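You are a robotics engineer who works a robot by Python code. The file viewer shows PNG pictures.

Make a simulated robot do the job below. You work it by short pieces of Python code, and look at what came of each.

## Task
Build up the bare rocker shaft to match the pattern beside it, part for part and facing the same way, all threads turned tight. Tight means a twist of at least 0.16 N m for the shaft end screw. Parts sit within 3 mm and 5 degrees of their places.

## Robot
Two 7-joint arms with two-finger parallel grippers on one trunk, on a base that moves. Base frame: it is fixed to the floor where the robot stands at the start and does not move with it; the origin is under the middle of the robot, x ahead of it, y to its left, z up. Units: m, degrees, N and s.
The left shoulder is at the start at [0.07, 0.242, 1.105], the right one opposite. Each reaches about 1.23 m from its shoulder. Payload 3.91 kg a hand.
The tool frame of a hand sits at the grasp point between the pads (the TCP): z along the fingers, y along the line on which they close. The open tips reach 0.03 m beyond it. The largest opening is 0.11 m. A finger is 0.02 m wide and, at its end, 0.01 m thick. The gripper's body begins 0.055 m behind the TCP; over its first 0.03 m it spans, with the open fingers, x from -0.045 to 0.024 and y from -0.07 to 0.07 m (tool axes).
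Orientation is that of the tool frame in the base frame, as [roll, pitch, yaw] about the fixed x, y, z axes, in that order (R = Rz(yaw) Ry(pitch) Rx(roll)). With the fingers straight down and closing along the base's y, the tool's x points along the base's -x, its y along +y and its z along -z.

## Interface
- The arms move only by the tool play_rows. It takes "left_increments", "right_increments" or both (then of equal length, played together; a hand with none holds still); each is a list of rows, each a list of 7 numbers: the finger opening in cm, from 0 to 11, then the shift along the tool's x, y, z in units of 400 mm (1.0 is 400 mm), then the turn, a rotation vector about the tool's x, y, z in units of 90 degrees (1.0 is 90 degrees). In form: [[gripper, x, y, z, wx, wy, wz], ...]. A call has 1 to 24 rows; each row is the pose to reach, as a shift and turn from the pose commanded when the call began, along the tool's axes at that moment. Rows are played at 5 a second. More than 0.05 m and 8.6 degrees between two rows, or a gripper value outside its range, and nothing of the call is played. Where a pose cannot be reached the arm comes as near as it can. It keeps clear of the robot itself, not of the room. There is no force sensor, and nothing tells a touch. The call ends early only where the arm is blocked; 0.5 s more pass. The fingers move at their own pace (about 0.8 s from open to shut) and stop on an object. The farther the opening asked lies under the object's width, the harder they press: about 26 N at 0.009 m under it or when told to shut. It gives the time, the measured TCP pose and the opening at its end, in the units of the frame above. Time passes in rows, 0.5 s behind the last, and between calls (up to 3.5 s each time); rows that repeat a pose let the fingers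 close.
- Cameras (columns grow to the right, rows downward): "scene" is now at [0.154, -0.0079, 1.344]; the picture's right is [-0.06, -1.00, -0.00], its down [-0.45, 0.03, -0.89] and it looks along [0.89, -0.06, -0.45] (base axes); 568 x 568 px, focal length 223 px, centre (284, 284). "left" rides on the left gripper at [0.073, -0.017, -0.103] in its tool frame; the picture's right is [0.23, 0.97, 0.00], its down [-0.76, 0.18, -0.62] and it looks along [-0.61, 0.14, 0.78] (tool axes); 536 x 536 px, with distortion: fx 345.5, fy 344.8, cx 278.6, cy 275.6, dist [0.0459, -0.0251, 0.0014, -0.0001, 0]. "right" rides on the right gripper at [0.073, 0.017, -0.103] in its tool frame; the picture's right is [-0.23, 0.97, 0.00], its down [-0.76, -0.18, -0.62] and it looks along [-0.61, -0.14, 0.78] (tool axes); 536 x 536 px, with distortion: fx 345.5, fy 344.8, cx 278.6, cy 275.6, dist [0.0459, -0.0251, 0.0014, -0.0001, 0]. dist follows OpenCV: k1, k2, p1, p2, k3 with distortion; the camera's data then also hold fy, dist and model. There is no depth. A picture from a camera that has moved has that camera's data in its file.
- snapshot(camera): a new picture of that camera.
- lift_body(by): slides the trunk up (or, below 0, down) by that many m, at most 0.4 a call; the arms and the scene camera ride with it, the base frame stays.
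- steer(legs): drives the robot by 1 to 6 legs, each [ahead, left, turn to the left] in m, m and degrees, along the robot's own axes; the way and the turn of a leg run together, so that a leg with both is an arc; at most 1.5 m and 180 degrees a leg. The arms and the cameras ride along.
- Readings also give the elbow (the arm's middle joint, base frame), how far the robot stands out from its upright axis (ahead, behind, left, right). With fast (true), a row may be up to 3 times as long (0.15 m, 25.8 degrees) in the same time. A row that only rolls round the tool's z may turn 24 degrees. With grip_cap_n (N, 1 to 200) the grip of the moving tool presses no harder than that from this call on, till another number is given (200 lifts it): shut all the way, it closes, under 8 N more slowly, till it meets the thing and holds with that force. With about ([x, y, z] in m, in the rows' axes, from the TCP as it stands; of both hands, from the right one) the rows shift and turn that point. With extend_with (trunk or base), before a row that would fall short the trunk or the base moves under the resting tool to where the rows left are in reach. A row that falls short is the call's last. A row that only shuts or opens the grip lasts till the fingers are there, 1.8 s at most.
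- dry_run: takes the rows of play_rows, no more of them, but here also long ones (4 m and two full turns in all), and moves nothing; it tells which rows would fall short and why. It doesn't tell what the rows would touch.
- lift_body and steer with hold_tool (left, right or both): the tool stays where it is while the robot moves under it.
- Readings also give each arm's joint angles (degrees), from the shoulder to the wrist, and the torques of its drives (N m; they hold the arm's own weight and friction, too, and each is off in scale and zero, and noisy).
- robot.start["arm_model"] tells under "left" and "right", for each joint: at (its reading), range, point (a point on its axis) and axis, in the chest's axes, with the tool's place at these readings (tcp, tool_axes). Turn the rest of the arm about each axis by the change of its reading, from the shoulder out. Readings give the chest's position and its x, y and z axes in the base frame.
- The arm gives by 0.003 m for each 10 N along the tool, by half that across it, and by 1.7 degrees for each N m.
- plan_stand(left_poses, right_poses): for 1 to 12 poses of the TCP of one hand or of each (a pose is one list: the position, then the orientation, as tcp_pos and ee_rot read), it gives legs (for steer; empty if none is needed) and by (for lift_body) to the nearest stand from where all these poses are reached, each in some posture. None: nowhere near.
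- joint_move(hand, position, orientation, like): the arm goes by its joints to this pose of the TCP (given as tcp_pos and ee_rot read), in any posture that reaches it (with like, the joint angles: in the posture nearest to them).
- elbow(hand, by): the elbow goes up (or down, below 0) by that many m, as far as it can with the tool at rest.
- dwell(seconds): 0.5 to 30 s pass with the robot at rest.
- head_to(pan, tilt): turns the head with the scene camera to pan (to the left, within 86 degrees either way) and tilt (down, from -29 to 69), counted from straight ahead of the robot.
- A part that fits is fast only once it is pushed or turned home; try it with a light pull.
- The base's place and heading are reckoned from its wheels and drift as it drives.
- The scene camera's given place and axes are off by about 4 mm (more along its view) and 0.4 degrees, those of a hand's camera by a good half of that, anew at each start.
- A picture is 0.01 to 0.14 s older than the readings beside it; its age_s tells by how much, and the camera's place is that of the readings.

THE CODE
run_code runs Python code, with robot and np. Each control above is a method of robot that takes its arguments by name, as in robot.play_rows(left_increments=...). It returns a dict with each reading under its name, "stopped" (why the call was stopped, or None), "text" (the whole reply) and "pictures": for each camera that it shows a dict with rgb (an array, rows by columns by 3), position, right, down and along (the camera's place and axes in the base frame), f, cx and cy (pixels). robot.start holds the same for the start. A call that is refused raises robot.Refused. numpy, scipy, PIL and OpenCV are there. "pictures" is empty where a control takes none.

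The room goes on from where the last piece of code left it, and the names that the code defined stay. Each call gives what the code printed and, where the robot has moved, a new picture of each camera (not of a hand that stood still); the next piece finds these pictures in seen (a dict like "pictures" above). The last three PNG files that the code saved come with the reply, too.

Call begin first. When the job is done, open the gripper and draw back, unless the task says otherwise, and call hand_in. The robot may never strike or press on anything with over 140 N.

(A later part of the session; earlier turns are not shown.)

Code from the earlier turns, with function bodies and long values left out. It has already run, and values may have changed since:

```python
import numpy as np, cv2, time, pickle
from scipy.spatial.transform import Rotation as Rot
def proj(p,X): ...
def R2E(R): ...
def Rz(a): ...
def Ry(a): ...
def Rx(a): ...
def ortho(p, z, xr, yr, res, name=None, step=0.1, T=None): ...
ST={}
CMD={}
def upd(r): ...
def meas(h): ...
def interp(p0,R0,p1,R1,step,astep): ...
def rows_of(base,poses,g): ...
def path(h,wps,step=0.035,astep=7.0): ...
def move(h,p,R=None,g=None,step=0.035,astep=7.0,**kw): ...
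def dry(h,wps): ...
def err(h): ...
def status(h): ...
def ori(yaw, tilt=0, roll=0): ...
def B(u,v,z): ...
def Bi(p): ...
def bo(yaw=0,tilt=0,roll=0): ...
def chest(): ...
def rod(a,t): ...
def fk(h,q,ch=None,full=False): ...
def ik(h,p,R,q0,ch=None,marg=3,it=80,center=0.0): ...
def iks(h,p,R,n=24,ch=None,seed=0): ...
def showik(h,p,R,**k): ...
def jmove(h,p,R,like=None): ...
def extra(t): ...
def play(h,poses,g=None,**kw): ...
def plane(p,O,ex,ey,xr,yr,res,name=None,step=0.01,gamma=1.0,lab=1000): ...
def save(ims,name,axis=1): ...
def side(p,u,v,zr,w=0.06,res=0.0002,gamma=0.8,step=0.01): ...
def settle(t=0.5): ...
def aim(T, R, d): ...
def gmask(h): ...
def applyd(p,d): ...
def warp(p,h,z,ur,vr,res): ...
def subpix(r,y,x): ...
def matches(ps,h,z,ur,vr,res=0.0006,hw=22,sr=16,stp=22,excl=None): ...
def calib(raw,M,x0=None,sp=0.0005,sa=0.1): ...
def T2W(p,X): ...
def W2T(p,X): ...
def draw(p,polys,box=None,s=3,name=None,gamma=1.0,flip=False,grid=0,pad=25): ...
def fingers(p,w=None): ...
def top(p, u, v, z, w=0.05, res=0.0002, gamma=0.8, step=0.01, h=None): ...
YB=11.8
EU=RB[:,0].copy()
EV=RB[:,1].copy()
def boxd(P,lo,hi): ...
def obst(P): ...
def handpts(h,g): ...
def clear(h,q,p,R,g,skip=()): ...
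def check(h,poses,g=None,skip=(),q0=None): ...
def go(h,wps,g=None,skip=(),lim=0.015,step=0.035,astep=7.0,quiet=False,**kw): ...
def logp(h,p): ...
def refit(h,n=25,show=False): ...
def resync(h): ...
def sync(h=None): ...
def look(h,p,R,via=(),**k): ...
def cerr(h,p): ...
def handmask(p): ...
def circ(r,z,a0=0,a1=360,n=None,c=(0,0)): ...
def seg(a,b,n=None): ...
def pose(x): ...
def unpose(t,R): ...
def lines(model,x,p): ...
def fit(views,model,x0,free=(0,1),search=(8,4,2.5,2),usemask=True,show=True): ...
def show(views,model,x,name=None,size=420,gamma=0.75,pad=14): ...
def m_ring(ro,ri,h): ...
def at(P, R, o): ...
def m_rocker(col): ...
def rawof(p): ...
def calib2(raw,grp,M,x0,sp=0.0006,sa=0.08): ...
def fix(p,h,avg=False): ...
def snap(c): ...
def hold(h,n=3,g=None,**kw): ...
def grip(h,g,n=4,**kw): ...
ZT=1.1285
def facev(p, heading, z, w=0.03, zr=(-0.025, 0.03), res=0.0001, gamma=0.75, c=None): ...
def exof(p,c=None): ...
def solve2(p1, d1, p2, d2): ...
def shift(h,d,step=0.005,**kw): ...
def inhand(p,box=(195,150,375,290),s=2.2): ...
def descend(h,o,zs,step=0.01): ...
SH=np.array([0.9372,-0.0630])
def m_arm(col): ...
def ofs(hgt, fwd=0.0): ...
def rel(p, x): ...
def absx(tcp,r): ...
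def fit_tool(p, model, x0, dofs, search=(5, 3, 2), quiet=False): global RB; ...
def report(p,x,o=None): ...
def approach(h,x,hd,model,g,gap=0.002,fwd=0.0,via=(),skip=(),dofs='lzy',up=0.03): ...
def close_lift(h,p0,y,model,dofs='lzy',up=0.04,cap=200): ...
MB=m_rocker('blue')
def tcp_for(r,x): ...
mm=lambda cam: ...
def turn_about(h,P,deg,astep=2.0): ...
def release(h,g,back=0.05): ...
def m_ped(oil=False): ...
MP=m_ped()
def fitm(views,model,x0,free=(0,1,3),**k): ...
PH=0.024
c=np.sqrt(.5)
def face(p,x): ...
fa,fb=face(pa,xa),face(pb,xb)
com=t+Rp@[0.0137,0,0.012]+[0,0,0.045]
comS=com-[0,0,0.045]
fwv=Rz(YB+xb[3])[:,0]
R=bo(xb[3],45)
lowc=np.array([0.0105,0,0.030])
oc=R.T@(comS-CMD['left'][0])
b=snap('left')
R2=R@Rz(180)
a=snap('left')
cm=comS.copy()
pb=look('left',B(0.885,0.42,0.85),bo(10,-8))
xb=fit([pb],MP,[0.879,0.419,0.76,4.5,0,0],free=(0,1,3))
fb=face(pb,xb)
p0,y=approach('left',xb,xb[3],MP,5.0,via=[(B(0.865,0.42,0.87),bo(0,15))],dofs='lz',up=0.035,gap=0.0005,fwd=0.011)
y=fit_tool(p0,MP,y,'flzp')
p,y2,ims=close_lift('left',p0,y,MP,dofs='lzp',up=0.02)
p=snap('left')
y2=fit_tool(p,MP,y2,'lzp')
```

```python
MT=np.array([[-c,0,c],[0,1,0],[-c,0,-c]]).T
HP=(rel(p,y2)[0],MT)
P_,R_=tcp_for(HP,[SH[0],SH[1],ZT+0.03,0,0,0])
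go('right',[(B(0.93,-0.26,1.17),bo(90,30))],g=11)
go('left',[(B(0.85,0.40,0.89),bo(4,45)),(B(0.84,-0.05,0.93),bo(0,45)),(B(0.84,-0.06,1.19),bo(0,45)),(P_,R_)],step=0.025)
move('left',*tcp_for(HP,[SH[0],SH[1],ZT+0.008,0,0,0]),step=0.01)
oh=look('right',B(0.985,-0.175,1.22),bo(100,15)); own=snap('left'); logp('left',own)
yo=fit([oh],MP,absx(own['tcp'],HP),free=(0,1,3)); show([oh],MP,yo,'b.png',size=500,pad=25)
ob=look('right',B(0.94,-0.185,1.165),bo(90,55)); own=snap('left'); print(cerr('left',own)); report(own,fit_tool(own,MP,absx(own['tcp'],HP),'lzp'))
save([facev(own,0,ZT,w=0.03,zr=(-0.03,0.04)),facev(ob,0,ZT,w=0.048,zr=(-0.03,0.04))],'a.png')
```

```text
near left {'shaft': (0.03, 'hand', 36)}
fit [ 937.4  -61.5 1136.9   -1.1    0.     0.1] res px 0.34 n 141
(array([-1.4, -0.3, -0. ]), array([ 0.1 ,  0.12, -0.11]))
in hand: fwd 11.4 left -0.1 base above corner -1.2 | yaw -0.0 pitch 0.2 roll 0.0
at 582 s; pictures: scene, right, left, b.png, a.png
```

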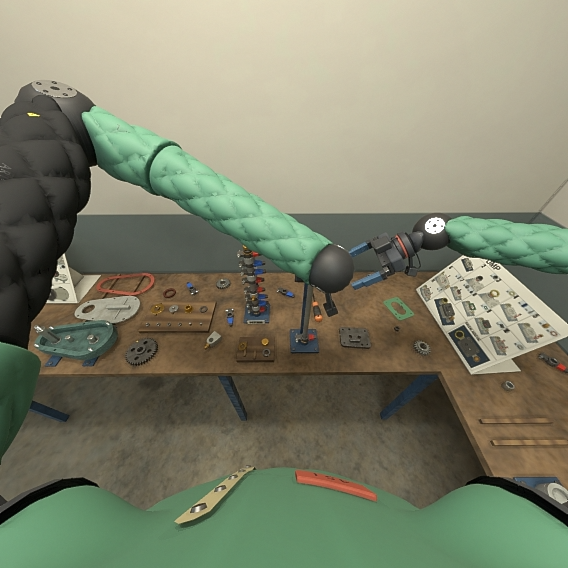

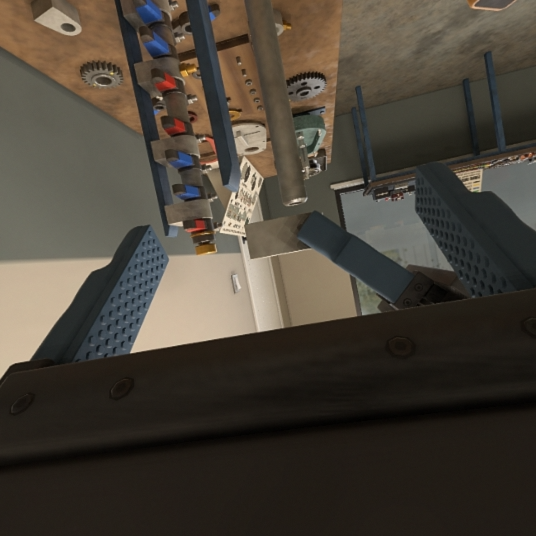

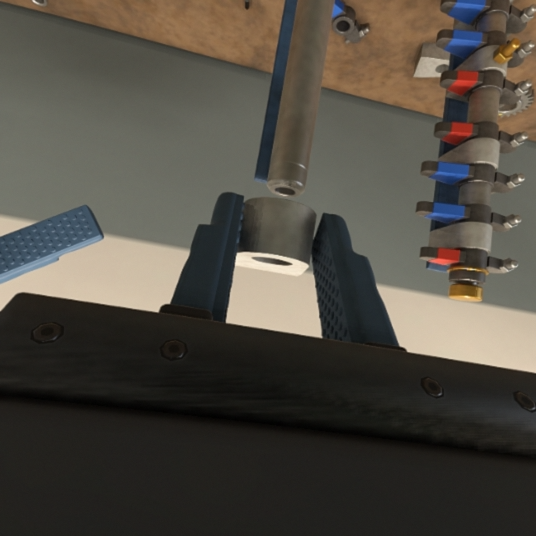

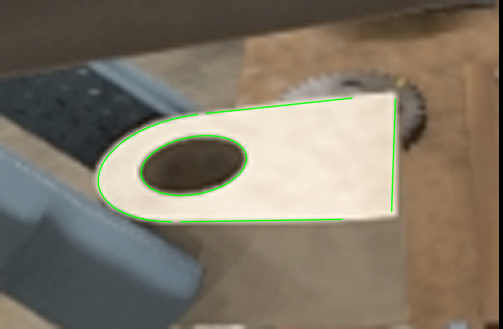

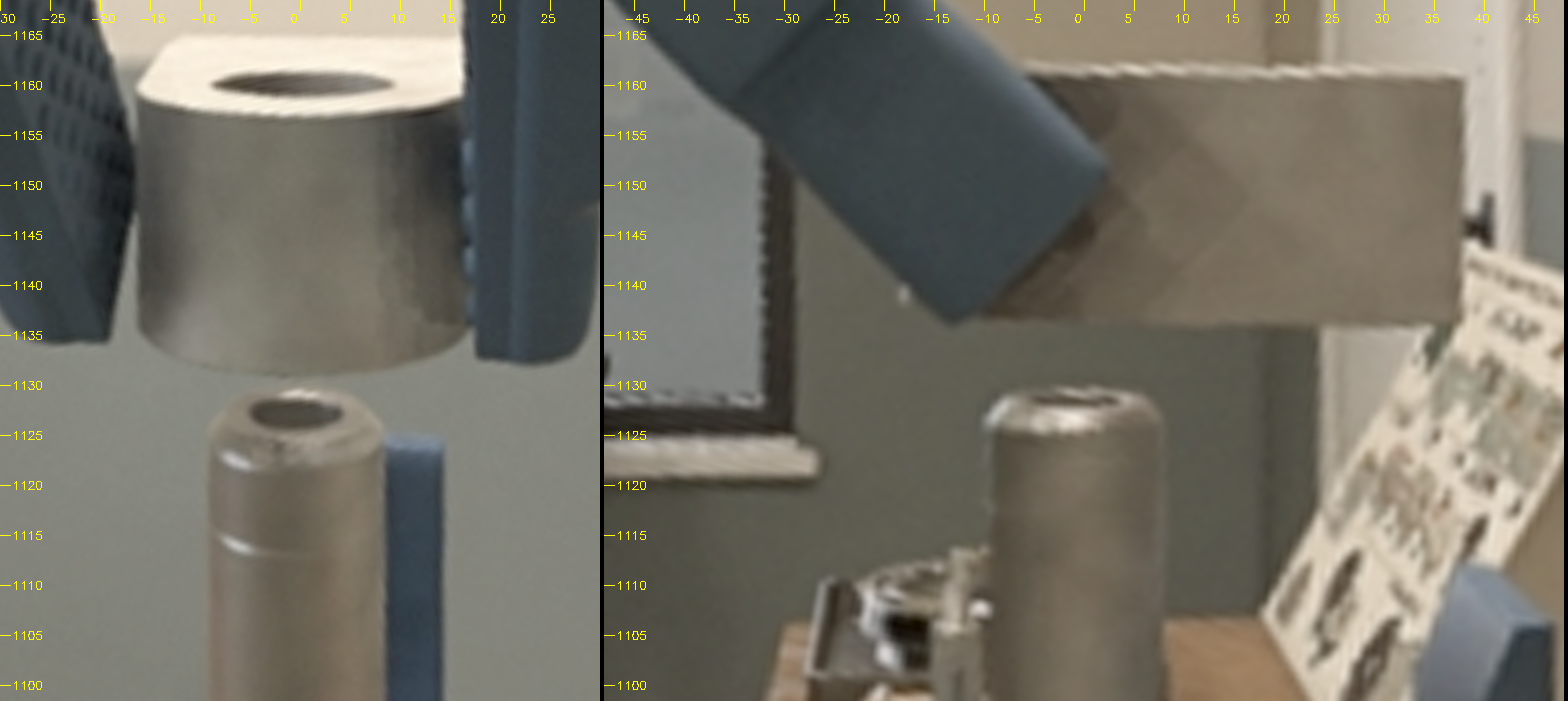

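```python
lib28=r'''
def vsil(cam,r,z0,z1,sides=(1,-1)):
    a=np.arctan2(cam[1],cam[0]); b=np.arccos(r/np.hypot(cam[0],cam[1]))
    return [seg([r*np.cos(a+s*b),r*np.sin(a+s*b),z0],[r*np.cos(a+s*b),r*np.sin(a+s*b),z1]) for s in sides]
def m_shaft(z0,z1): return lambda cam: vsil(cam,0.0088,z0,z1)
def m_ped_side(cam):
    s=np.sign(cam[1]); return [seg([0.0352,s*0.019,0.002],[0.0352,s*0.019,0.022])]
def m_ped_sidez(cam):
    s=np.sign(cam[1]); return m_ped_side(cam)+[seg([0.010,s*0.0175,0.0],[0.028,s*0.019,0.0]),seg([0.010,s*0.0175,PH],[0.028,s*0.019,PH])]
def lat(p,model,x,search=(3,2,1.5),dofs='l'):
    y=fit_tool(p,model,x,dofs,search=search); return y
def offs(h,ob_h,r,m_own,m_ob,zs=(1.098,1.120),st=None,draw_=False):
    own=snap(h); ob=snap(ob_h); x=absx(own['tcp'],r); out=[]; ims=[]
    for p,m in((own,m_own),(ob,m_ob)):
        ms=m_shaft(*zs); s=lat(p,ms,[SH[0],SH[1],0,0,0,0],search=(4,2,1.5))
        x0=x.copy()
        if p is ob: x0[:2]+=s[:2]-SH
        y=lat(p,m,x0); out.append(float((B(*s[:3])-B(*y[:3]))@exof(p)*1000))
        if draw_:
            L=lines(m,y,p)+lines(ms,s,p); a=np.vstack([proj(p,l) for l in L]); ims.append(draw(p,L,None,450/(np.ptp(a,axis=0).max()+30),gamma=0.75,flip=True,pad=15))
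    return own,ob,out,ims
def align(h,ob_h,r,m_own,m_ob,n=4,tol=0.25,name='a.png',**k):
    for i in range(n+1):
        own,ob,o,ims=offs(h,ob_h,r,m_own,m_ob,draw_=True,**k); print('offsets',np.round(o,2))
        if max(abs(o[0]),abs(o[1]))<tol or i==n: break
        if max(abs(o[0]),abs(o[1]))>3.5: print('odd'); break
        shift(h,0.8*solve2(own,o[0],ob,o[1])); hold(h,1)
    if name: save(ims,name)
    return own,ob,o
'''
open('lib.py','a').write(lib28); exec(lib28)
turn_about('left',CMD['left'][0]+CMD['left'][1]@HP[0],0.8); HP=(HP[0],MT@Rz(-0.9))
shift('left',[0,0,-0.007],step=0.003); settle()
own,ob,o=align('left','right',HP,MP,m_ped_side); print(cerr('left',own))
save([facev(own,0,ZT,w=0.03,zr=(-0.025,0.035)),facev(ob,0,ZT,w=0.048,zr=(-0.025,0.035))],'b.png')
```

```text
offsets [-0.02  0.27]
offsets [-0.18 -0.27]
offsets [-0.18 -0.2 ]
(array([-0.8, -0.2,  0.7]), array([ 0.16, -0.2 , -0.09]))
at 585 s; pictures: scene, left, a.png, b.png
```

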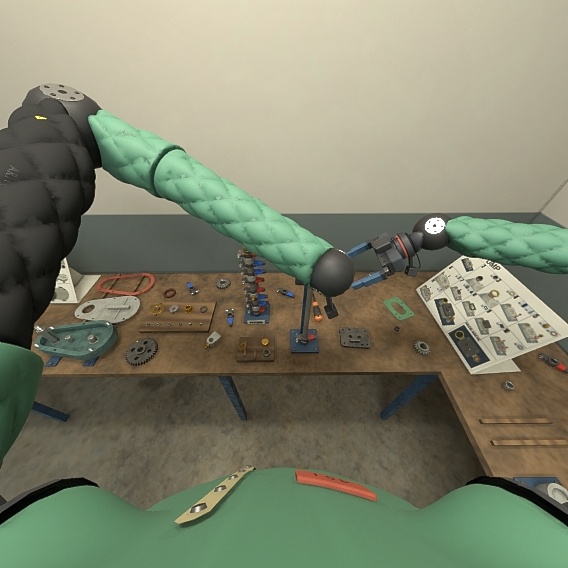

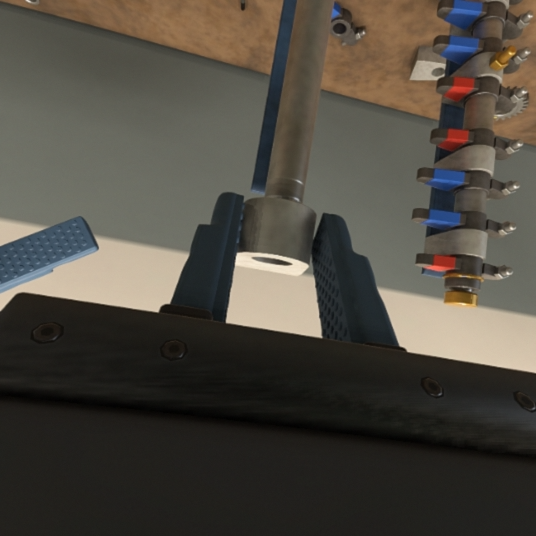

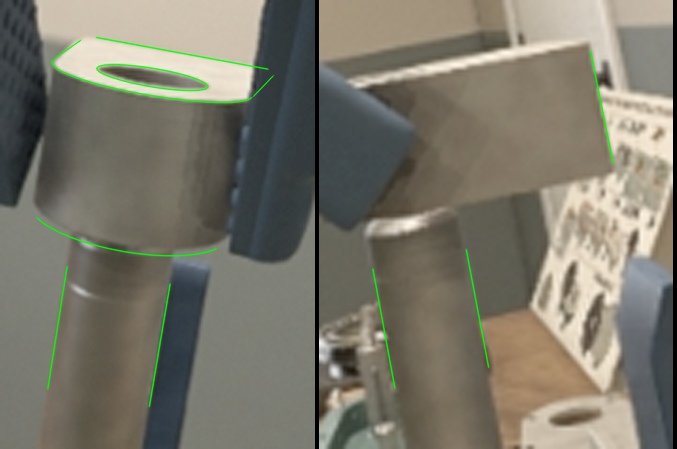

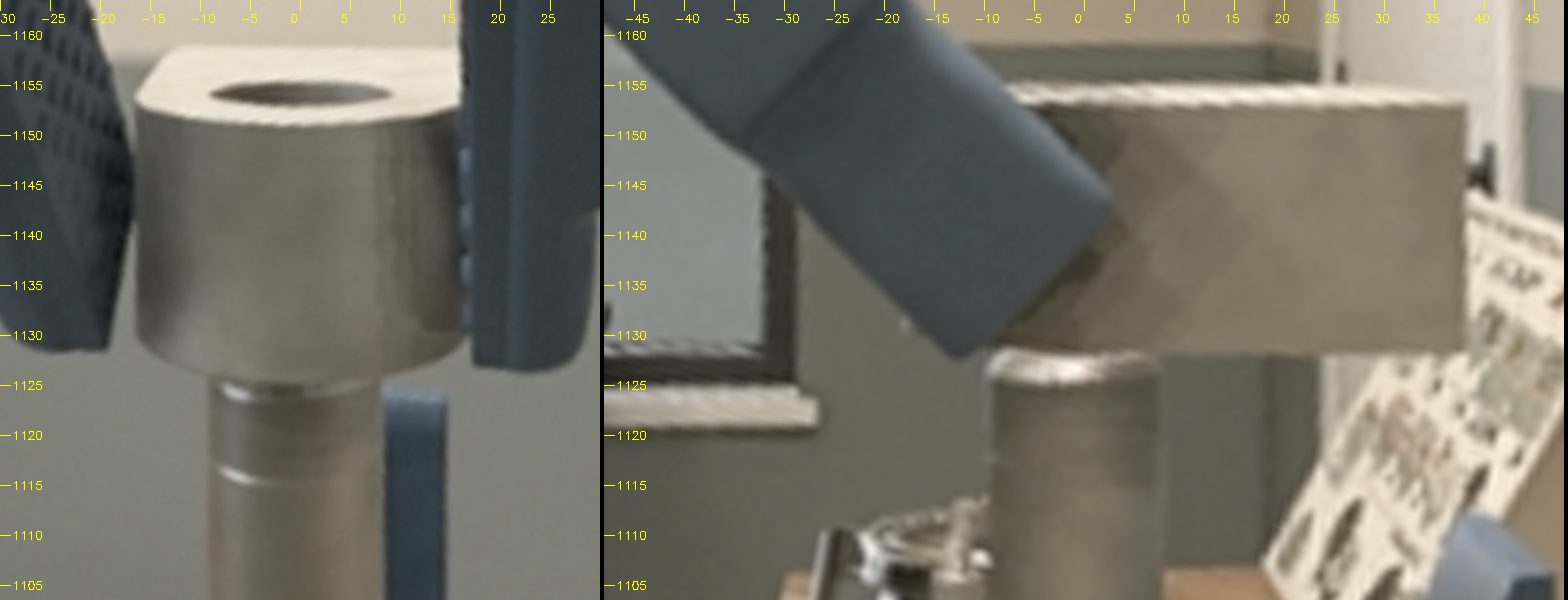

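```python
lib29=r'''
def inhand_state(p,m,r,dofs='lzp'):
    y=fit_tool(p,m,absx(p['tcp'],r),dofs,search=(4,2.5,2)); t,R=rel(p,y)
    return (t-r[0])@np.array([-.707,0,-.707])*1000, np.degrees(Rot.from_matrix(R@r[1].T).as_rotvec()[1])
def creep(h,ob_h,r,m_own,m_ob,m_obz,n,dz=0.0025,lagmax=1.6,pmax=1.6,base=None):
    ob=snap(ob_h); own=snap(h); x=absx(own['tcp'],r); x=fit_tool(ob,m_obz,x,'lz'); s0=inhand_state(own,m_own,r)
    z0=x[2]; c0=CMD[h][0][2]; l0=x.copy()
    for i in range(n):
        shift(h,[0,0,-dz],step=dz); own=snap(h); ob2=snap(ob_h); ob2.update({k:ob[k] for k in('position','right','down','along','tcp')})
        x=fit_tool(ob2,m_obz,x-[0,0,dz*0.7,0,0,0],'lz',search=(4,2.5,2)); lag=((x[2]-z0)-(CMD[h][0][2]-c0))*1000; s=inhand_state(own,m_own,r)
        zb=x[2]; sh=lat(own,m_shaft(zb-0.035,zb-0.012),[SH[0],SH[1],0,0,0,0]); xo=absx(own['tcp'],r)
        print('z %.1f lag %.1f | obs side move %.2f | own offset %.2f | slip %.2f pitch %.2f'%(zb*1000,lag,(B(*x[:3])-B(*l0[:3]))@exof(ob)*1000,(B(*sh[:3])-B(*xo[:3]))@exof(own)*1000,s[0]-s0[0],s[1]-s0[1]))
        if lag>lagmax or abs(s[1]-s0[1])>pmax or abs(s[0]-s0[0])>1.0: print('HALT'); return own,ob2,False
    return own,ob2,True
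'''
open('lib.py','a').write(lib29); exec(lib29)
own,ob,ok=creep('left','right',HP,MP,m_ped_side,m_ped_sidez,9)
save([facev(own,0,ZT-0.015,w=0.03,zr=(-0.025,0.035)),facev(ob,0,ZT-0.015,w=0.048,zr=(-0.025,0.035))],'b.png')
```

```text
z 1128.7 lag 0.8 | obs side move -0.56 | own offset 0.56 | slip 0.03 pitch 0.06
z 1125.6 lag 0.1 | obs side move -0.07 | own offset -0.20 | slip 0.00 pitch 0.16
z 1123.4 lag 0.5 | obs side move -0.43 | own offset -0.06 | slip -0.01 pitch 0.05
z 1120.6 lag 0.1 | obs side move -0.47 | own offset 0.11 | slip 0.00 pitch -0.16
z 1118.2 lag 0.2 | obs side move -0.28 | own offset -0.14 | slip 0.02 pitch -0.19
z 1117.9 lag 2.4 | obs side move 0.17 | own offset -0.12 | slip 0.02 pitch 0.05
HALT
at 588 s; pictures: scene, left, b.png
```

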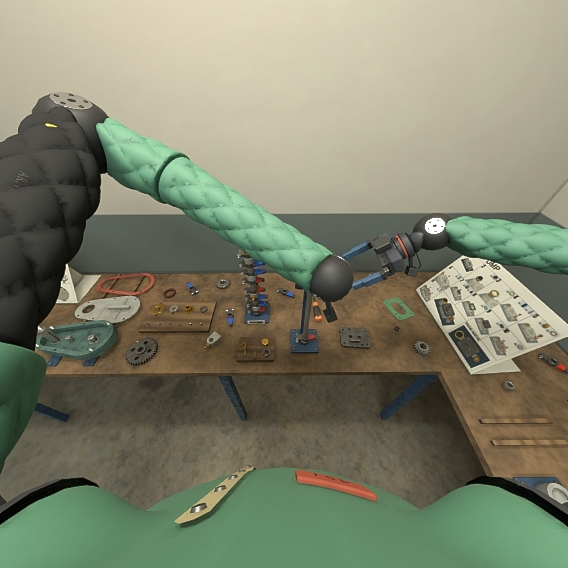

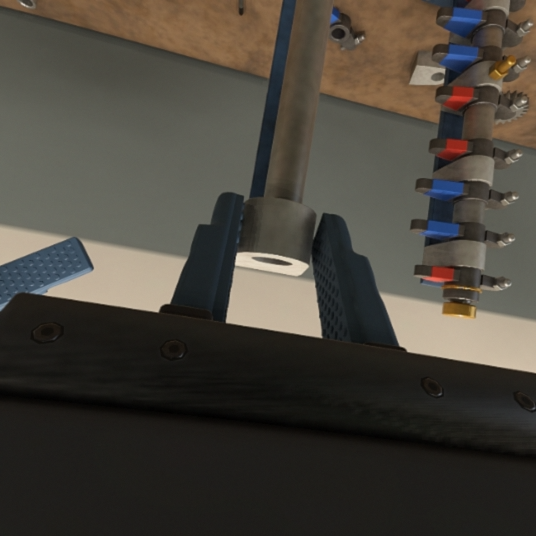

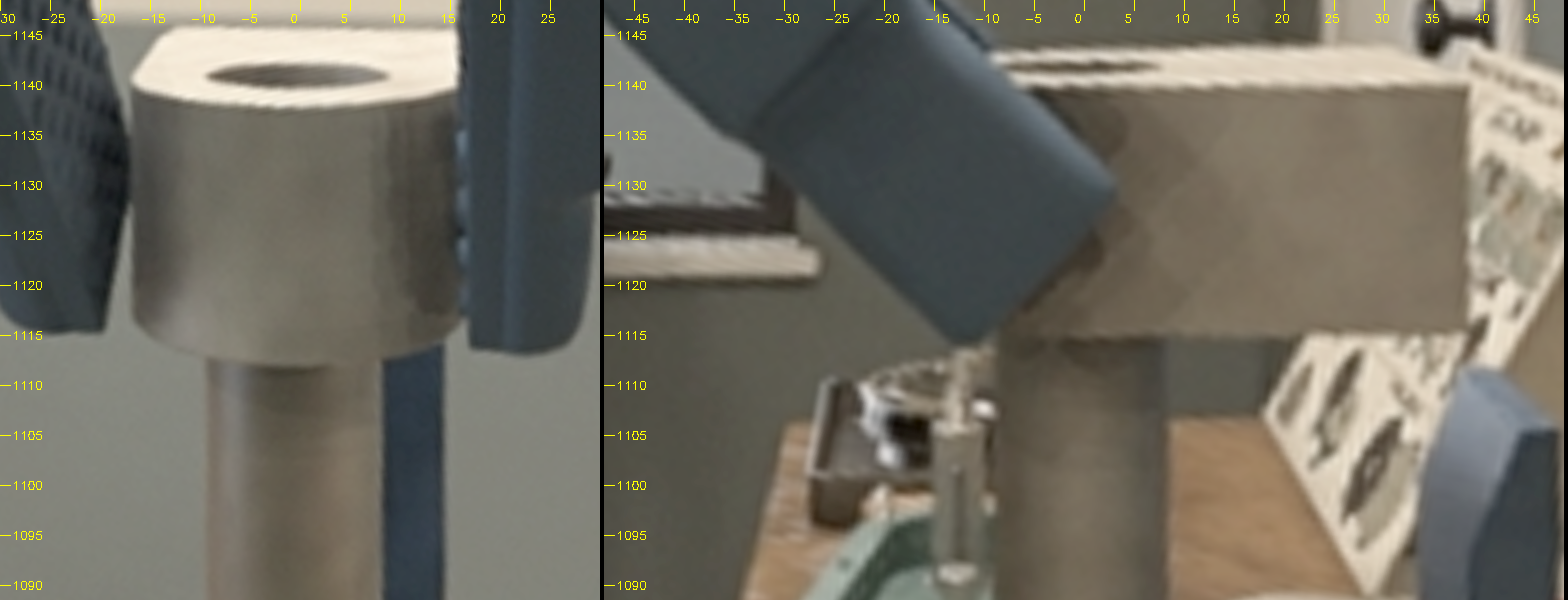

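```python
lib30=r'''
def state(h,ob_h,r,m_own,m_obz,x,ob0):
    own=snap(h); ob=snap(ob_h); ob.update({k:ob0[k] for k in('position','right','down','along','tcp')})
    x=fit_tool(ob,m_obz,x,'lz',search=(5,2.5,2)); zb=min(x[2],1.124); ms=m_shaft(zb-0.035,zb-0.012)
    s1=lat(own,ms,[SH[0],SH[1],0,0,0,0]); s2=lat(ob,ms,[SH[0],SH[1],0,0,0,0]); xo=absx(own['tcp'],r)
    o=((B(*s1[:3])-B(*xo[:3]))@exof(own)*1000,(B(*s2[:3])-B(*x[:3]))@exof(ob)*1000)
    return x,o,inhand_state(own,m_own,r),own,ob
'''
open('lib.py','a').write(lib30); exec(lib30)
ob0=ob; x=fit_tool(ob,m_ped_sidez,absx(own['tcp'],HP),'lz')
x,o,s,own,ob=state('left','right',HP,MP,m_ped_sidez,x,ob0); z0=x[2]; print(round(x[2]*1000,1),np.round(o,2),np.round(s,2))
for du,dv in[(-0.6,0),(-0.6,0),(0.6,0),(0.6,0),(0.6,0),(0.6,0),(-1.2,0.6),(0,0.6),(0,-1.2),(0,-0.6),(0,-0.6),(0,1.2)]:
    shift('left',(EU*du+EV*dv)/1000); x,o,s,own,ob=state('left','right',HP,MP,m_ped_sidez,x,ob0); print((du,dv),round(x[2]*1000,1),np.round(o,2),np.round(s,2))
    if x[2]<z0-0.0012: print('slipped past'); break
```

```text
1117.7 [-0.12 -0.15] [0.01 0.32]
(-0.6, 0) 1118.3 [-0.12 -0.11] [0.02 0.48]
(-0.6, 0) 1118.2 [-0.13 -0.12] [0.02 0.5 ]
(0.6, 0) 1117.6 [-0.09 -0.08] [0.01 0.56]
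(0.6, 0) 1118.0 [-0.1  -0.14] [0.02 0.59]
(0.6, 0) 1117.8 [-0.09 -0.18] [0.02 0.58]
(0.6, 0) 1117.9 [-0.11 -0.17] [0.02 0.6 ]
(-1.2, 0.6) 1118.2 [-0.14 -0.26] [0.03 0.61]
(0, 0.6) 1118.1 [-0.08 -0.24] [0.02 0.61]
(0, -1.2) 1117.9 [ 0.05 -0.09] [0.02 0.59]
(0, -0.6) 1117.9 [ 0.   -0.09] [0.02 0.54]
(0, -0.6) 1117.9 [-0.01 -0.13] [0.03 0.59]
(0, 1.2) 1117.9 [-0.02 -0.11] [0.02 0.57]
at 593 s; pictures: scene
```

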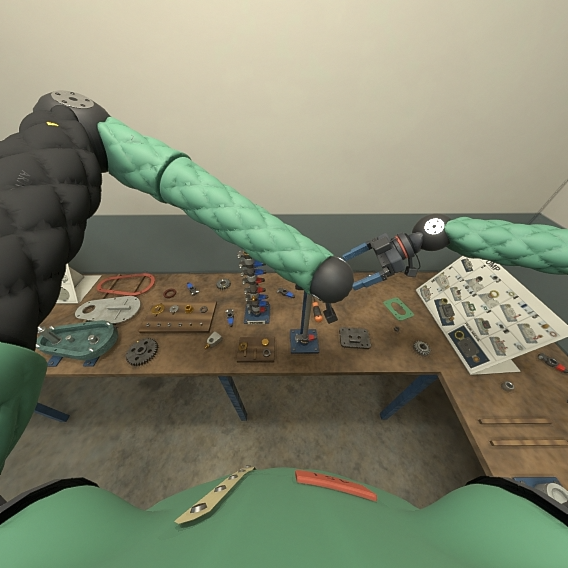

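```python
shift('left',[0,0,0.004],step=0.002); x,o,s,own,ob=state('left','right',HP,MP,m_ped_sidez,x+[0,0,0.0015,0,0,0],ob0); print(round(x[2]*1000,1),np.round(o,2),np.round(s,2))
for du,dv in[(-0.6,0),(-0.6,0),(1.2,0),(0.6,0),(0.6,0),(-1.2,0),(0,0.6),(0,0.6),(0,-1.2),(0,-0.6),(0,-0.6),(0,1.2)]:
    shift('left',(EU*du+EV*dv)/1000); x,o,s,own,ob=state('left','right',HP,MP,m_ped_sidez,x,ob0); print((du,dv),round(x[2]*1000,1),np.round(o,2),np.round(s,2))
```

```text
1117.9 [-0.08 -0.23] [0.05 0.45]
(-0.6, 0) 1118.3 [ 0.14 -0.05] [0.05 0.45]
(-0.6, 0) 1118.5 [ 0.23 -0.05] [0.05 0.46]
(1.2, 0) 1118.7 [0.27 0.  ] [0.04 0.45]
(0.6, 0) 1119.0 [ 0.05 -0.17] [0.05 0.46]
(0.6, 0) 1119.1 [ 0.04 -0.26] [0.04 0.46]
(-1.2, 0) 1119.0 [ 0.12 -0.4 ] [0.04 0.48]
(0, 0.6) 1118.6 [0.85 0.1 ] [0.05 0.43]
(0, 0.6) 1118.6 [0.93 0.11] [0.05 0.42]
(0, -1.2) 1118.7 [0.42 0.08] [0.06 0.34]
(0, -0.6) 1118.7 [-0.06 -0.16] [0.04 0.37]
(0, -0.6) 1118.7 [-0.11 -0.22] [0.03 0.35]
(0, 1.2) 1119.0 [-0.26 -0.55] [0.04 0.33]
at 599 s; pictures: scene
```

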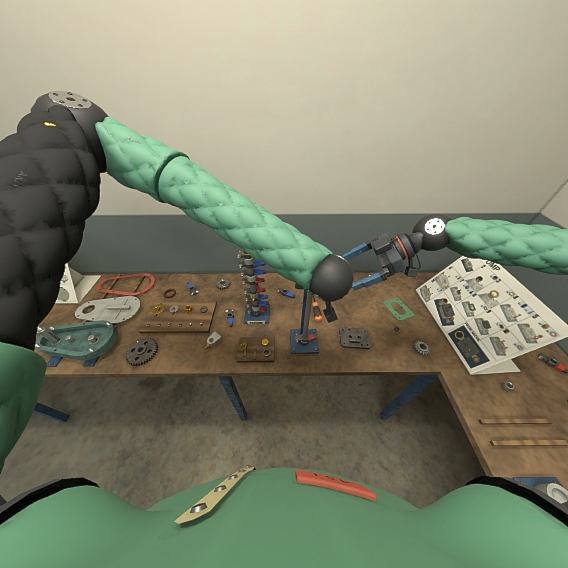

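```python
lib31=r'''
def centre(h,ob_h,r,m_own,m_obz,x,ob0,tgt,tol=0.15,n=6,gain=0.8):
    for i in range(n+1):
        settle(0.7); x,o,s,own,ob=state(h,ob_h,r,m_own,m_obz,x,ob0); e=np.array(o)-tgt; print(' centre',round(x[2]*1000,1),np.round(o,2))
        if np.abs(e).max()<tol or i==n: break
        shift(h,gain*solve2(own,e[0],ob,e[1]))
    return x
def down(h,ob_h,r,m_own,m_obz,x,ob0,n,dz=0.002,lagmax=1.7):
    z0=x[2]; c0=CMD[h][0][2]; s0=None
    for i in range(n):
        shift(h,[0,0,-dz],step=0.002); settle(0.5); x,o,s,own,ob=state(h,ob_h,r,m_own,m_obz,x-[0,0,0.7*dz,0,0,0],ob0); s0=s if s0 is None else s0
        lag=((x[2]-z0)-(CMD[h][0][2]-c0))*1000; print(' down z %.1f lag %.1f'%(x[2]*1000,lag),np.round(o,2),np.round(s,2))
        if lag>lagmax or abs(s[1]-s0[1])>1.6 or abs(s[0]-s0[0])>1.0: print('HALT'); return x,own,ob,False
    return x,own,ob,True
'''
open('lib.py','a').write(lib31); exec(lib31)
x=centre('left','right',HP,MP,m_ped_sidez,x,ob0,np.array([0.35,-0.22]))
x,own,ob,ok=down('left','right',HP,MP,m_ped_sidez,x,ob0,4)
```

```text
centre 1119.1 [-0.27 -0.54]
 centre 1118.8 [ 0.48 -0.28]
 down z 1117.1 lag 0.4 [ 0.35 -0.62] [0.06 0.32]
 down z 1115.5 lag 0.7 [ 0.43 -0.43] [0.06 0.31]
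 down z 1113.0 lag 0.2 [ 0.46 -0.31] [0.05 0.05]
 down z 1110.7 lag -0.1 [ 0.47 -0.34] [ 0.04 -0.01]
at 605 s; pictures: scene, left
```

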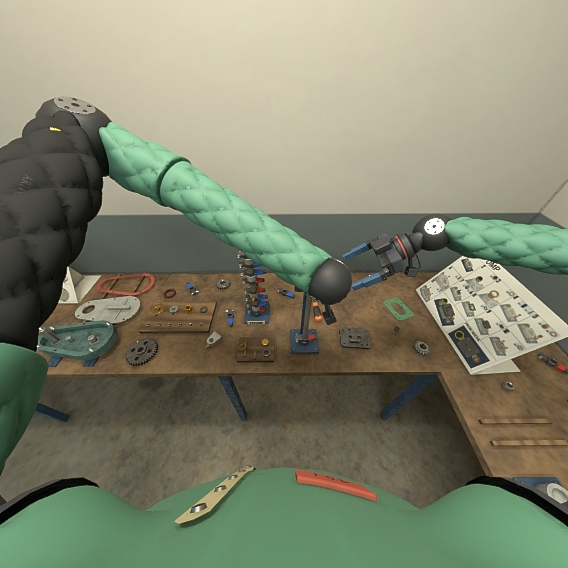

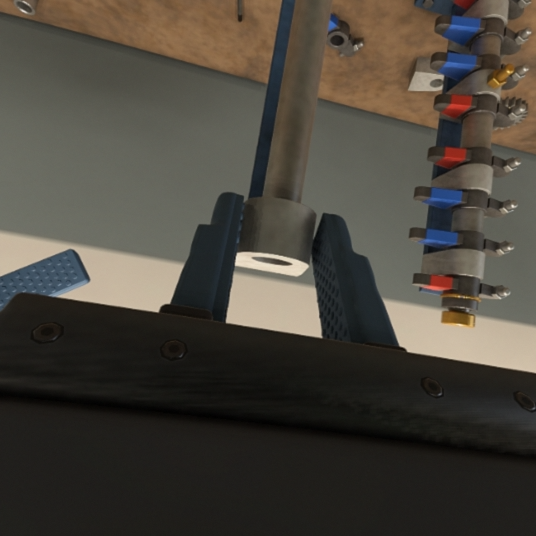

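```python
x,own,ob,ok=down('left','right',HP,MP,m_ped_sidez,x,ob0,10,dz=0.003)
save([facev(own,0,x[2]+0.01,w=0.03,zr=(-0.025,0.035)),facev(ob,0,x[2]+0.01,w=0.048,zr=(-0.025,0.035))],'b.png')
```

```text
down z 1108.0 lag 0.3 [ 0.45 -0.46] [ 0.03 -0.02]
 down z 1105.2 lag 0.5 [ 0.41 -0.48] [ 0.03 -0.04]
 down z 1102.4 lag 0.7 [ 0.4  -0.52] [ 0.06 -0.09]
 down z 1099.5 lag 0.9 [ 0.46 -0.62] [ 0.22 -0.23]
 down z 1096.9 lag 1.3 [ 0.6  -0.52] [0.15 0.15]
 down z 1093.7 lag 1.1 [ 0.6  -0.57] [0.18 0.03]
 down z 1090.4 lag 0.7 [ 0.42 -1.06] [ 0.28 -0.24]
 down z 1087.6 lag 0.9 [ 0.62 -0.64] [ 0.22 -0.16]
 down z 1084.8 lag 1.2 [ 0.49 -0.74] [ 0.24 -0.2 ]
 down z 1082.5 lag 1.8 [ 0.45 -0.71] [ 0.23 -0.14]
HALT
at 617 s; pictures: scene, left, b.png
```

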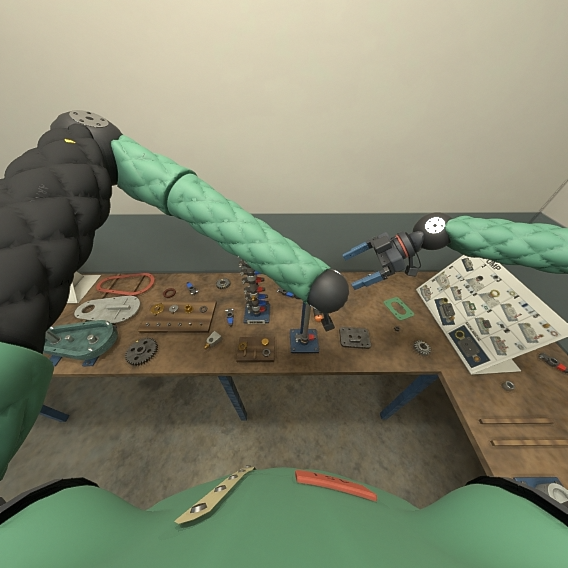

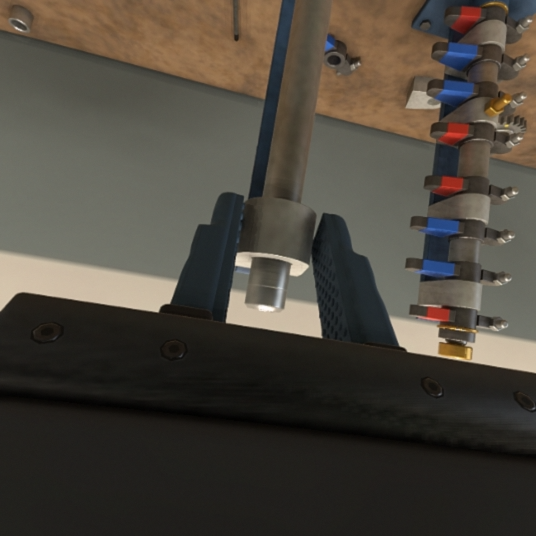

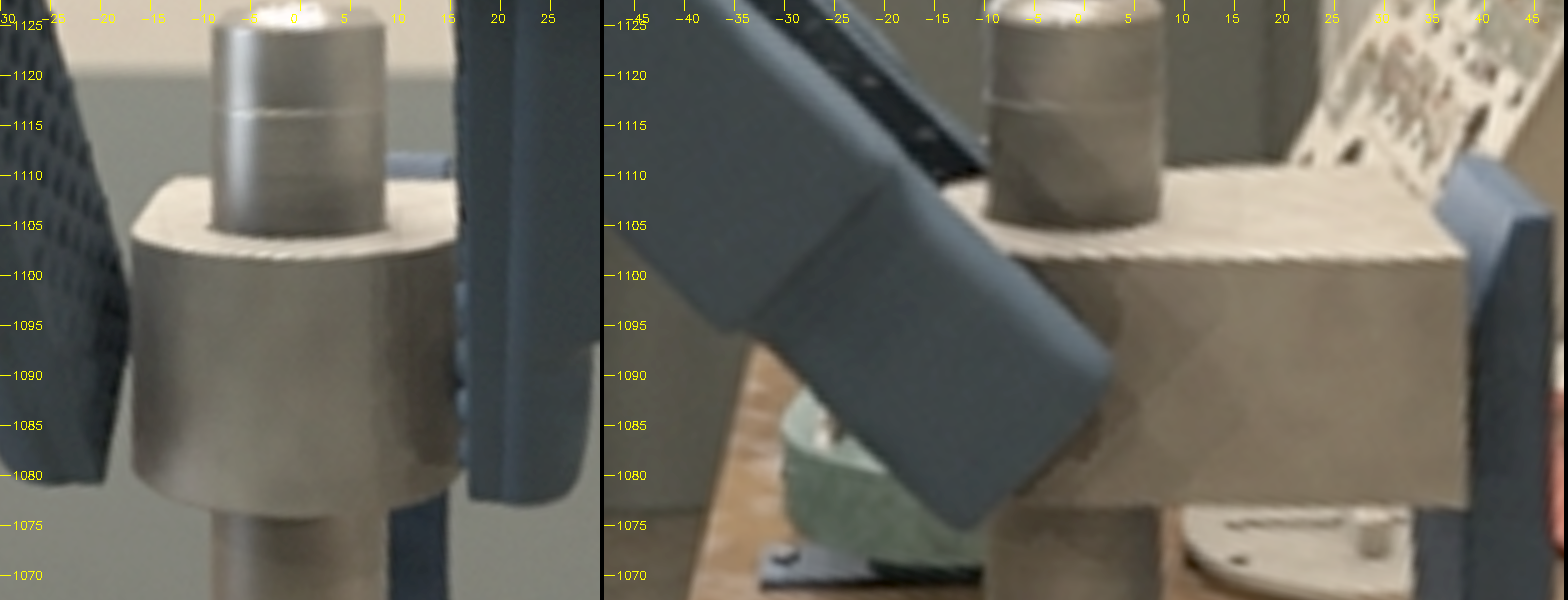

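```python
lib32=r'''
def carry(h,r,m_own,zend,dz=0.045,step=0.006,dofs='lzp',emax=3.0):
    own=snap(h); s0=inhand_state(own,m_own,r,dofs); e0=cerr(h,own)[0]; ims=[]
    while True:
        z=(CMD[h][0]+CMD[h][1]@r[0])[2]
        if z<=zend+1e-5: break
        shift(h,[0,0,-min(dz,z-zend)],step=step); hold(h,1); own=snap(h); s=inhand_state(own,m_own,r,dofs); e=cerr(h,own)[0]
        print(' z cmd %.1f'%((CMD[h][0]+CMD[h][1]@r[0])[2]*1000),'err',e,'slip %.2f pitch %.2f'%(s[0]-s0[0],s[1]-s0[1]),ST[h+'_grip_width'])
        if e[2]>emax or abs(s[0]-s0[0])>1.5: print('HALT'); return own,False
    return own,True
'''
open('lib.py','a').write(lib32); exec(lib32)
own,ok=carry('left',HP,MP,0.817)
ob=look('right',B(0.94,-0.19,0.875),bo(90,50)); own=snap('left')
save([facev(own,0,0.815,w=0.05,zr=(-0.03,0.035),res=0.00013),facev(ob,0,0.815,w=0.05,zr=(-0.03,0.035),res=0.00013)],'b.png')
```

```text
z cmd 1035.5 err [-0.8  0.  -1.3] slip 0.00 pitch -0.04 0.0332
 z cmd 990.5 err [-0.5 -0.1 -0. ] slip -0.01 pitch -0.10 0.0332
 z cmd 945.5 err [-0.9 -0.1  0.2] slip -0.02 pitch -0.08 0.0332
 z cmd 900.5 err [ 0.3 -1.3 -0.1] slip 0.01 pitch -0.05 0.0332
 z cmd 855.5 err [-0.6 -0.6  0. ] slip -0.05 pitch 0.01 0.0332
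 z cmd 817.0 err [-0.4 -0.4 -0.4] slip 0.01 pitch 0.03 0.0332
near right {'other': (0.024, 'hand', 6)}
at 634 s; pictures: scene, right, left, b.png
```

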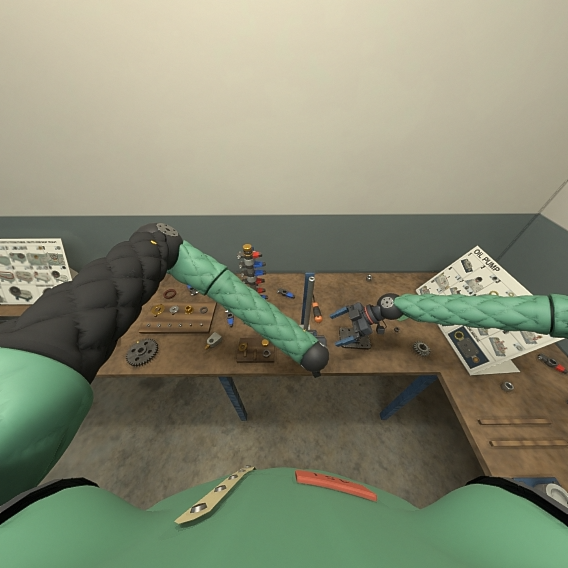

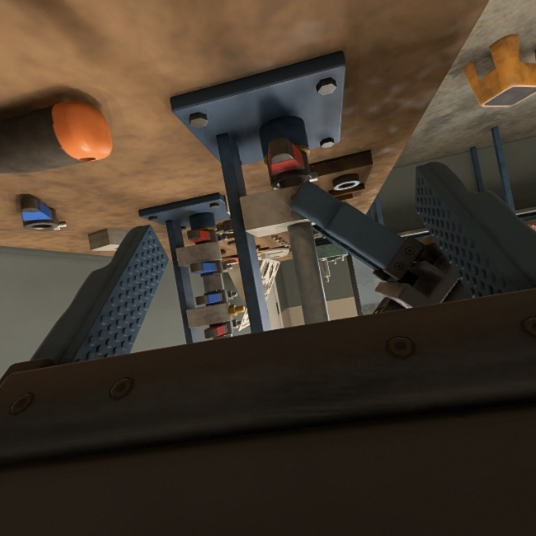

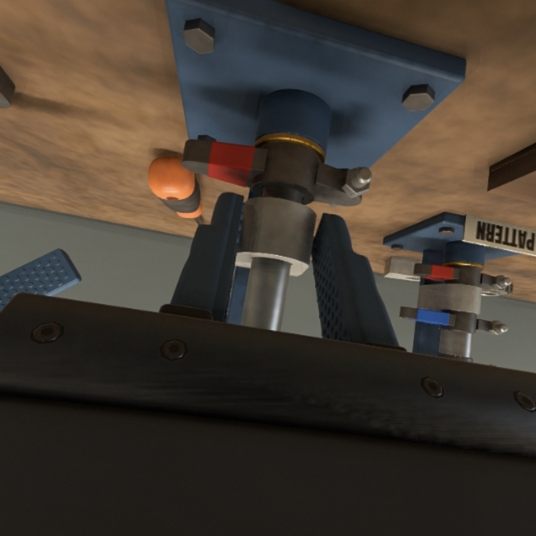

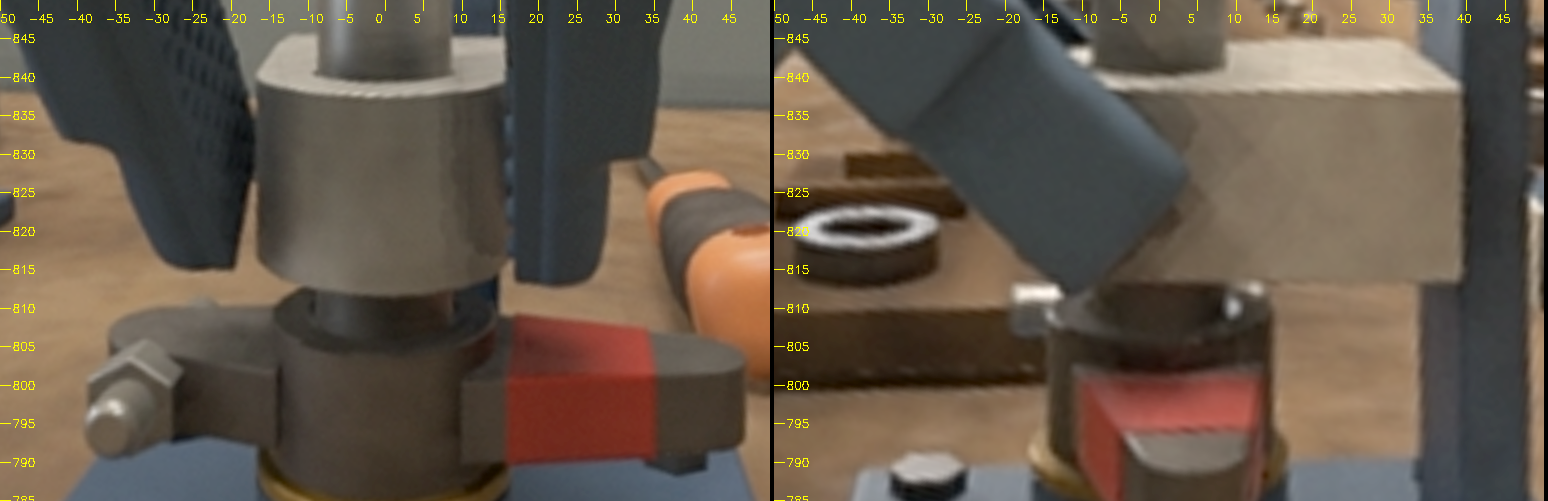

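```python
shift('left',[0,0,-0.007],step=0.002); hold('left',1)
p1,p2=release('left',4.6); ob=snap('right')
save([facev(p2,0,0.815,w=0.05,zr=(-0.03,0.035),res=0.00013),facev(ob,0,0.815,w=0.05,zr=(-0.03,0.035),res=0.00013)],'b.png')
print(fit_tool(ob,m_arm('red'),[SH[0],SH[1],0.7915,-88,0,0],'lzy'))
go('left',[(B(0.82,-0.02,0.92),bo(0,45)),(B(0.85,0.32,0.93),bo(0,20))],skip=('shaft',),g=9)
bc=look('right',B(1.20,0.0,0.85),bo(60,0),via=[(B(0.96,-0.25,0.92),bo(80,45)),(B(1.15,-0.2,0.92),bo(60,20))],g=9); status('right')
save([top(bc,1.207,0.012,0.7747,0.065,0.0002)],'a.png')
```

```text
[  0.9373  -0.063    0.7917 -88.3339   0.       0.    ]
near right {'pattern': (0.032, 'hand', 15)}
right tcp [1.1756 0.2476 0.8503] [-179.9, 0.0, -108.1] w 0.09 err mm [0.9 2.1 0.2] deg [-0.05 -0.08  0.1 ] 
  q [86.0, 14.6, -123.6, 72.0, 97.0, -55.7, -3.7] elbow [0.972, -0.1249, 1.3256]
at 647 s; pictures: scene, right, left, b.png, a.png
```

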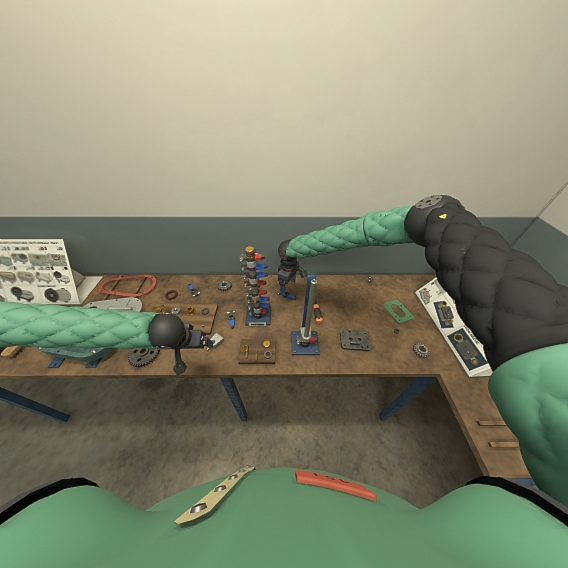

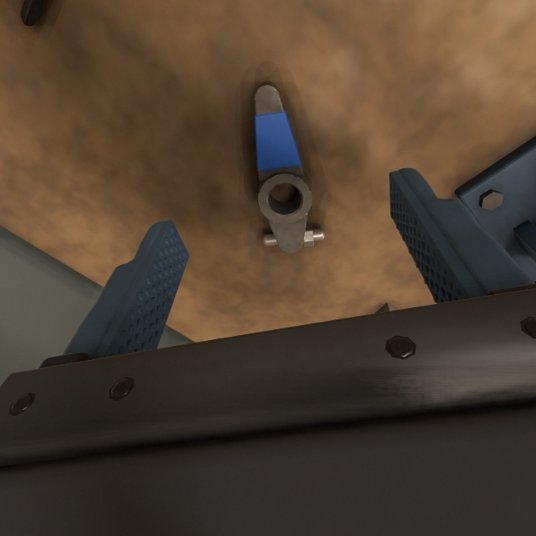

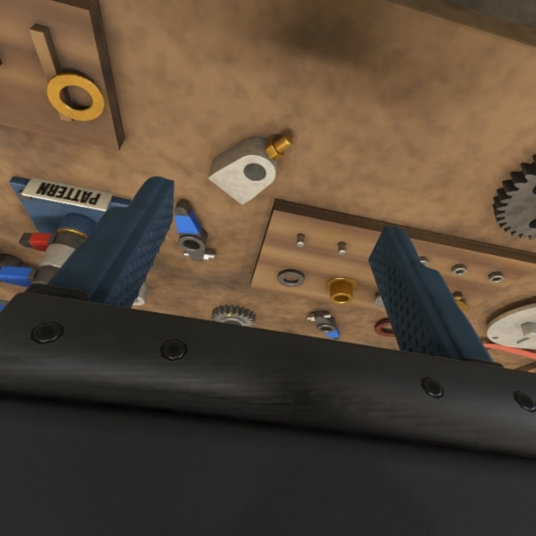

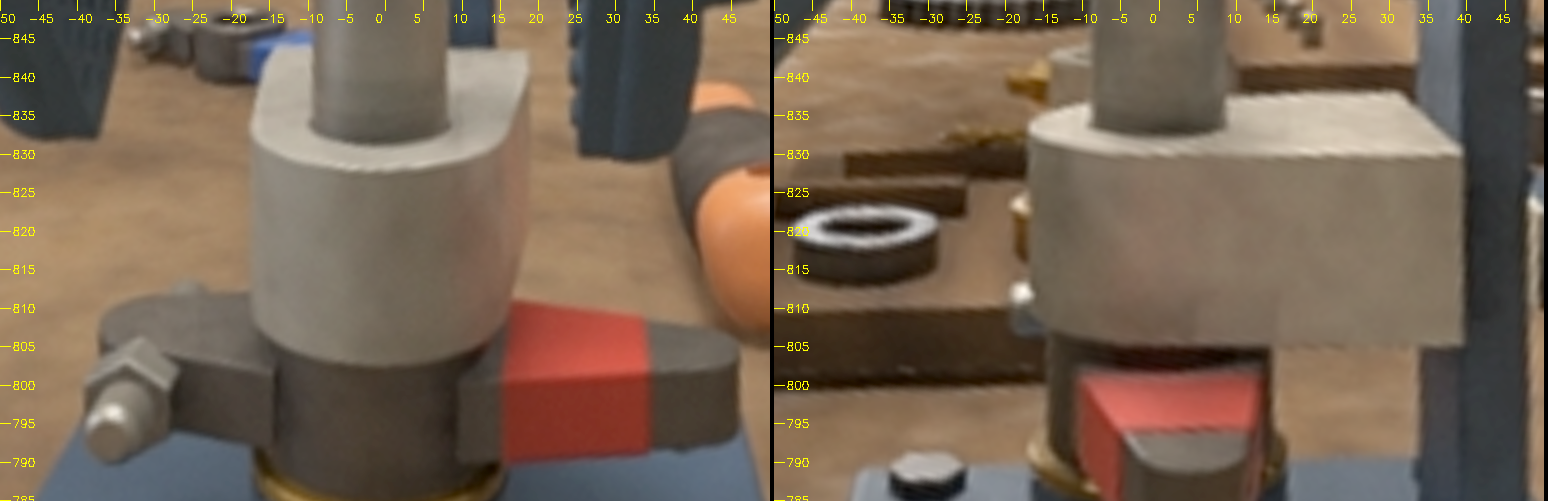

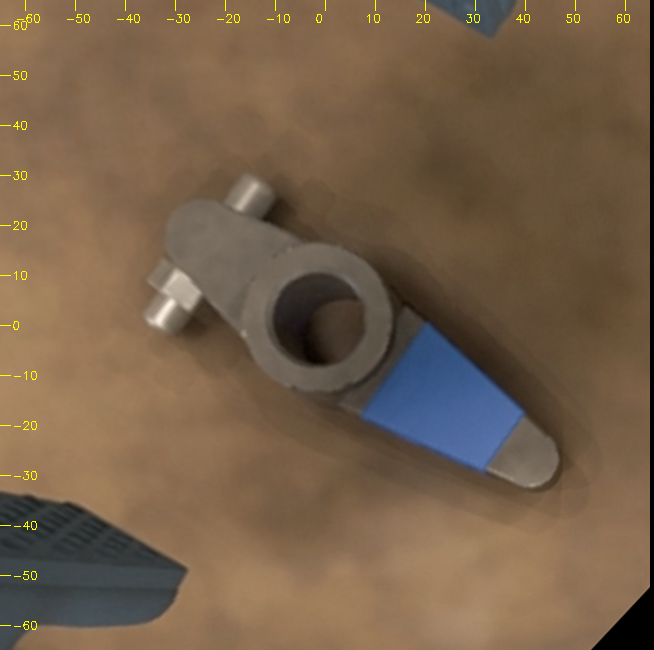

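```python
lib33=r'''
def m_rside(col):
    x1={'red':0.0347,'blue':0.0437}[col]; w0,w1={'red':(0.0109,0.0076),'blue':(0.0112,0.0072)}[col]; x0=0.0167
    def m(cam):
        s=np.sign(cam[1]); a=[x0,s*w0];b=[x1,s*w1]
        return [seg(a+[0.0042],a+[0.0105]),seg(b+[0.0042],b+[0.0138]),seg(a+[0.0033],b+[0.0033])[2:-2],seg(a+[0.0147],b+[0.0147])[7:-2]]+vsil(cam,0.0147,0.0005,0.0028)
    return m
def probe(h,ob_h,r,m_own,m_obz,x,ob0,a=0.0012):
    _,_,_,own,ob=state(h,ob_h,r,m_own,m_obz,x,ob0); O=[]
    for k in(0,1):
        d=solve2(own,*((1000*a,0) if k==0 else (0,1000*a))[:1],ob,*((1000*a,0) if k==0 else (0,1000*a))[1:]); res=[]
        for m_ in(1,-2):
            shift(h,m_*d); settle(0.7); x,o,s,_,_=state(h,ob_h,r,m_own,m_obz,x,ob0); res.append(o[k])
        shift(h,d); O.append(np.mean(res)); print(' play',k,np.round(res,2))
    return x,np.array(O)
def insert(h,ob_h,r,m_own,m_obz,tgt=(0,0),zend=1.100,zseam=1.1195):
    settle(0.5); ob0=snap(ob_h); own=snap(h); x=absx(own['tcp'],r); s=lat(ob0,m_shaft(1.095,1.118),[SH[0],SH[1],0,0,0,0],search=(5,3,2)); x[:2]+=s[:2]-SH
    x=fit_tool(ob0,m_obz,x,'lz'); tgt=np.array(tgt,float)
    zc=lambda: (CMD[h][0]+CMD[h][1]@r[0])[2]
    x=centre(h,ob_h,r,m_own,m_obz,x,ob0,tgt,tol=0.3,n=4)
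    n=int(np.ceil((zc()-zseam)/0.003)); x,own,ob,ok=down(h,ob_h,r,m_own,m_obz,x,ob0,n,dz=(zc()-zseam)/n,lagmax=1.9)
    if not ok: return own,ob,False
    for t in range(3):
        x=centre(h,ob_h,r,m_own,m_obz,x,ob0,tgt,tol=0.18,n=4)
        x,own,ob,ok=down(h,ob_h,r,m_own,m_obz,x,ob0,4,dz=0.002)
        if ok: break
        shift(h,[0,0,zseam+0.001-zc()],step=0.002); settle(0.7); x,tgt=probe(h,ob_h,r,m_own,m_obz,x,ob0); print(' new target',tgt)
    if not ok: return own,ob,False
    n=int(np.ceil((zc()-zend)/0.004))
    if n>0: x,own,ob,ok=down(h,ob_h,r,m_own,m_obz,x,ob0,n,dz=(zc()-zend)/n,lagmax=2.5)
    return own,ob,ok
def obs_front():
    if np.linalg.norm(CMD['left'][0]-B(0.815,-0.055,1.165))<0.01: return
    via=[(B(0.83,-0.05,0.92),bo(-5,45))] if CMD['left'][0][2]<1.1 else []
    return look('left',B(0.815,-0.055,1.165),bo(-5,52),via=via,g=10)
'''
open('lib.py','a').write(lib33); exec(lib33)
xc=fit([bc],MB,[1.207,0.0135,0.76,-122,0,0],free=(0,1,3))
p0,y=approach('right',xc,xc[3]+180,MB,4.4)
p,y,ims=close_lift('right',p0,y,MB); HR=rel(p,y); save(show([bc],MB,xc,size=330)+ims+show([p],MB,y,size=330),'a.png')
```

```text
fit [1207.3   12.4  760.  -123.3    0.     0. ] res px 0.48 n 176
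near right {'pattern': (0.032, 'hand', 0)}
in hand: fwd -0.6 left 0.3 base above corner -10.1 | yaw 179.5 pitch 0.2 roll 0.3
err (array([-1. , -0.2,  0.5]), array([0.03, 0.44, 0.51]))
in hand: fwd 0.8 left -0.5 base above corner -2.7 | yaw 179.5 pitch 0.2 roll 0.4
in hand: fwd 0.8 left 0.3 base above corner -3.0 | yaw -179.9 pitch 0.2 roll 0.4
width 0.0296 0.0296
at 657 s; pictures: scene, right, a.png
```

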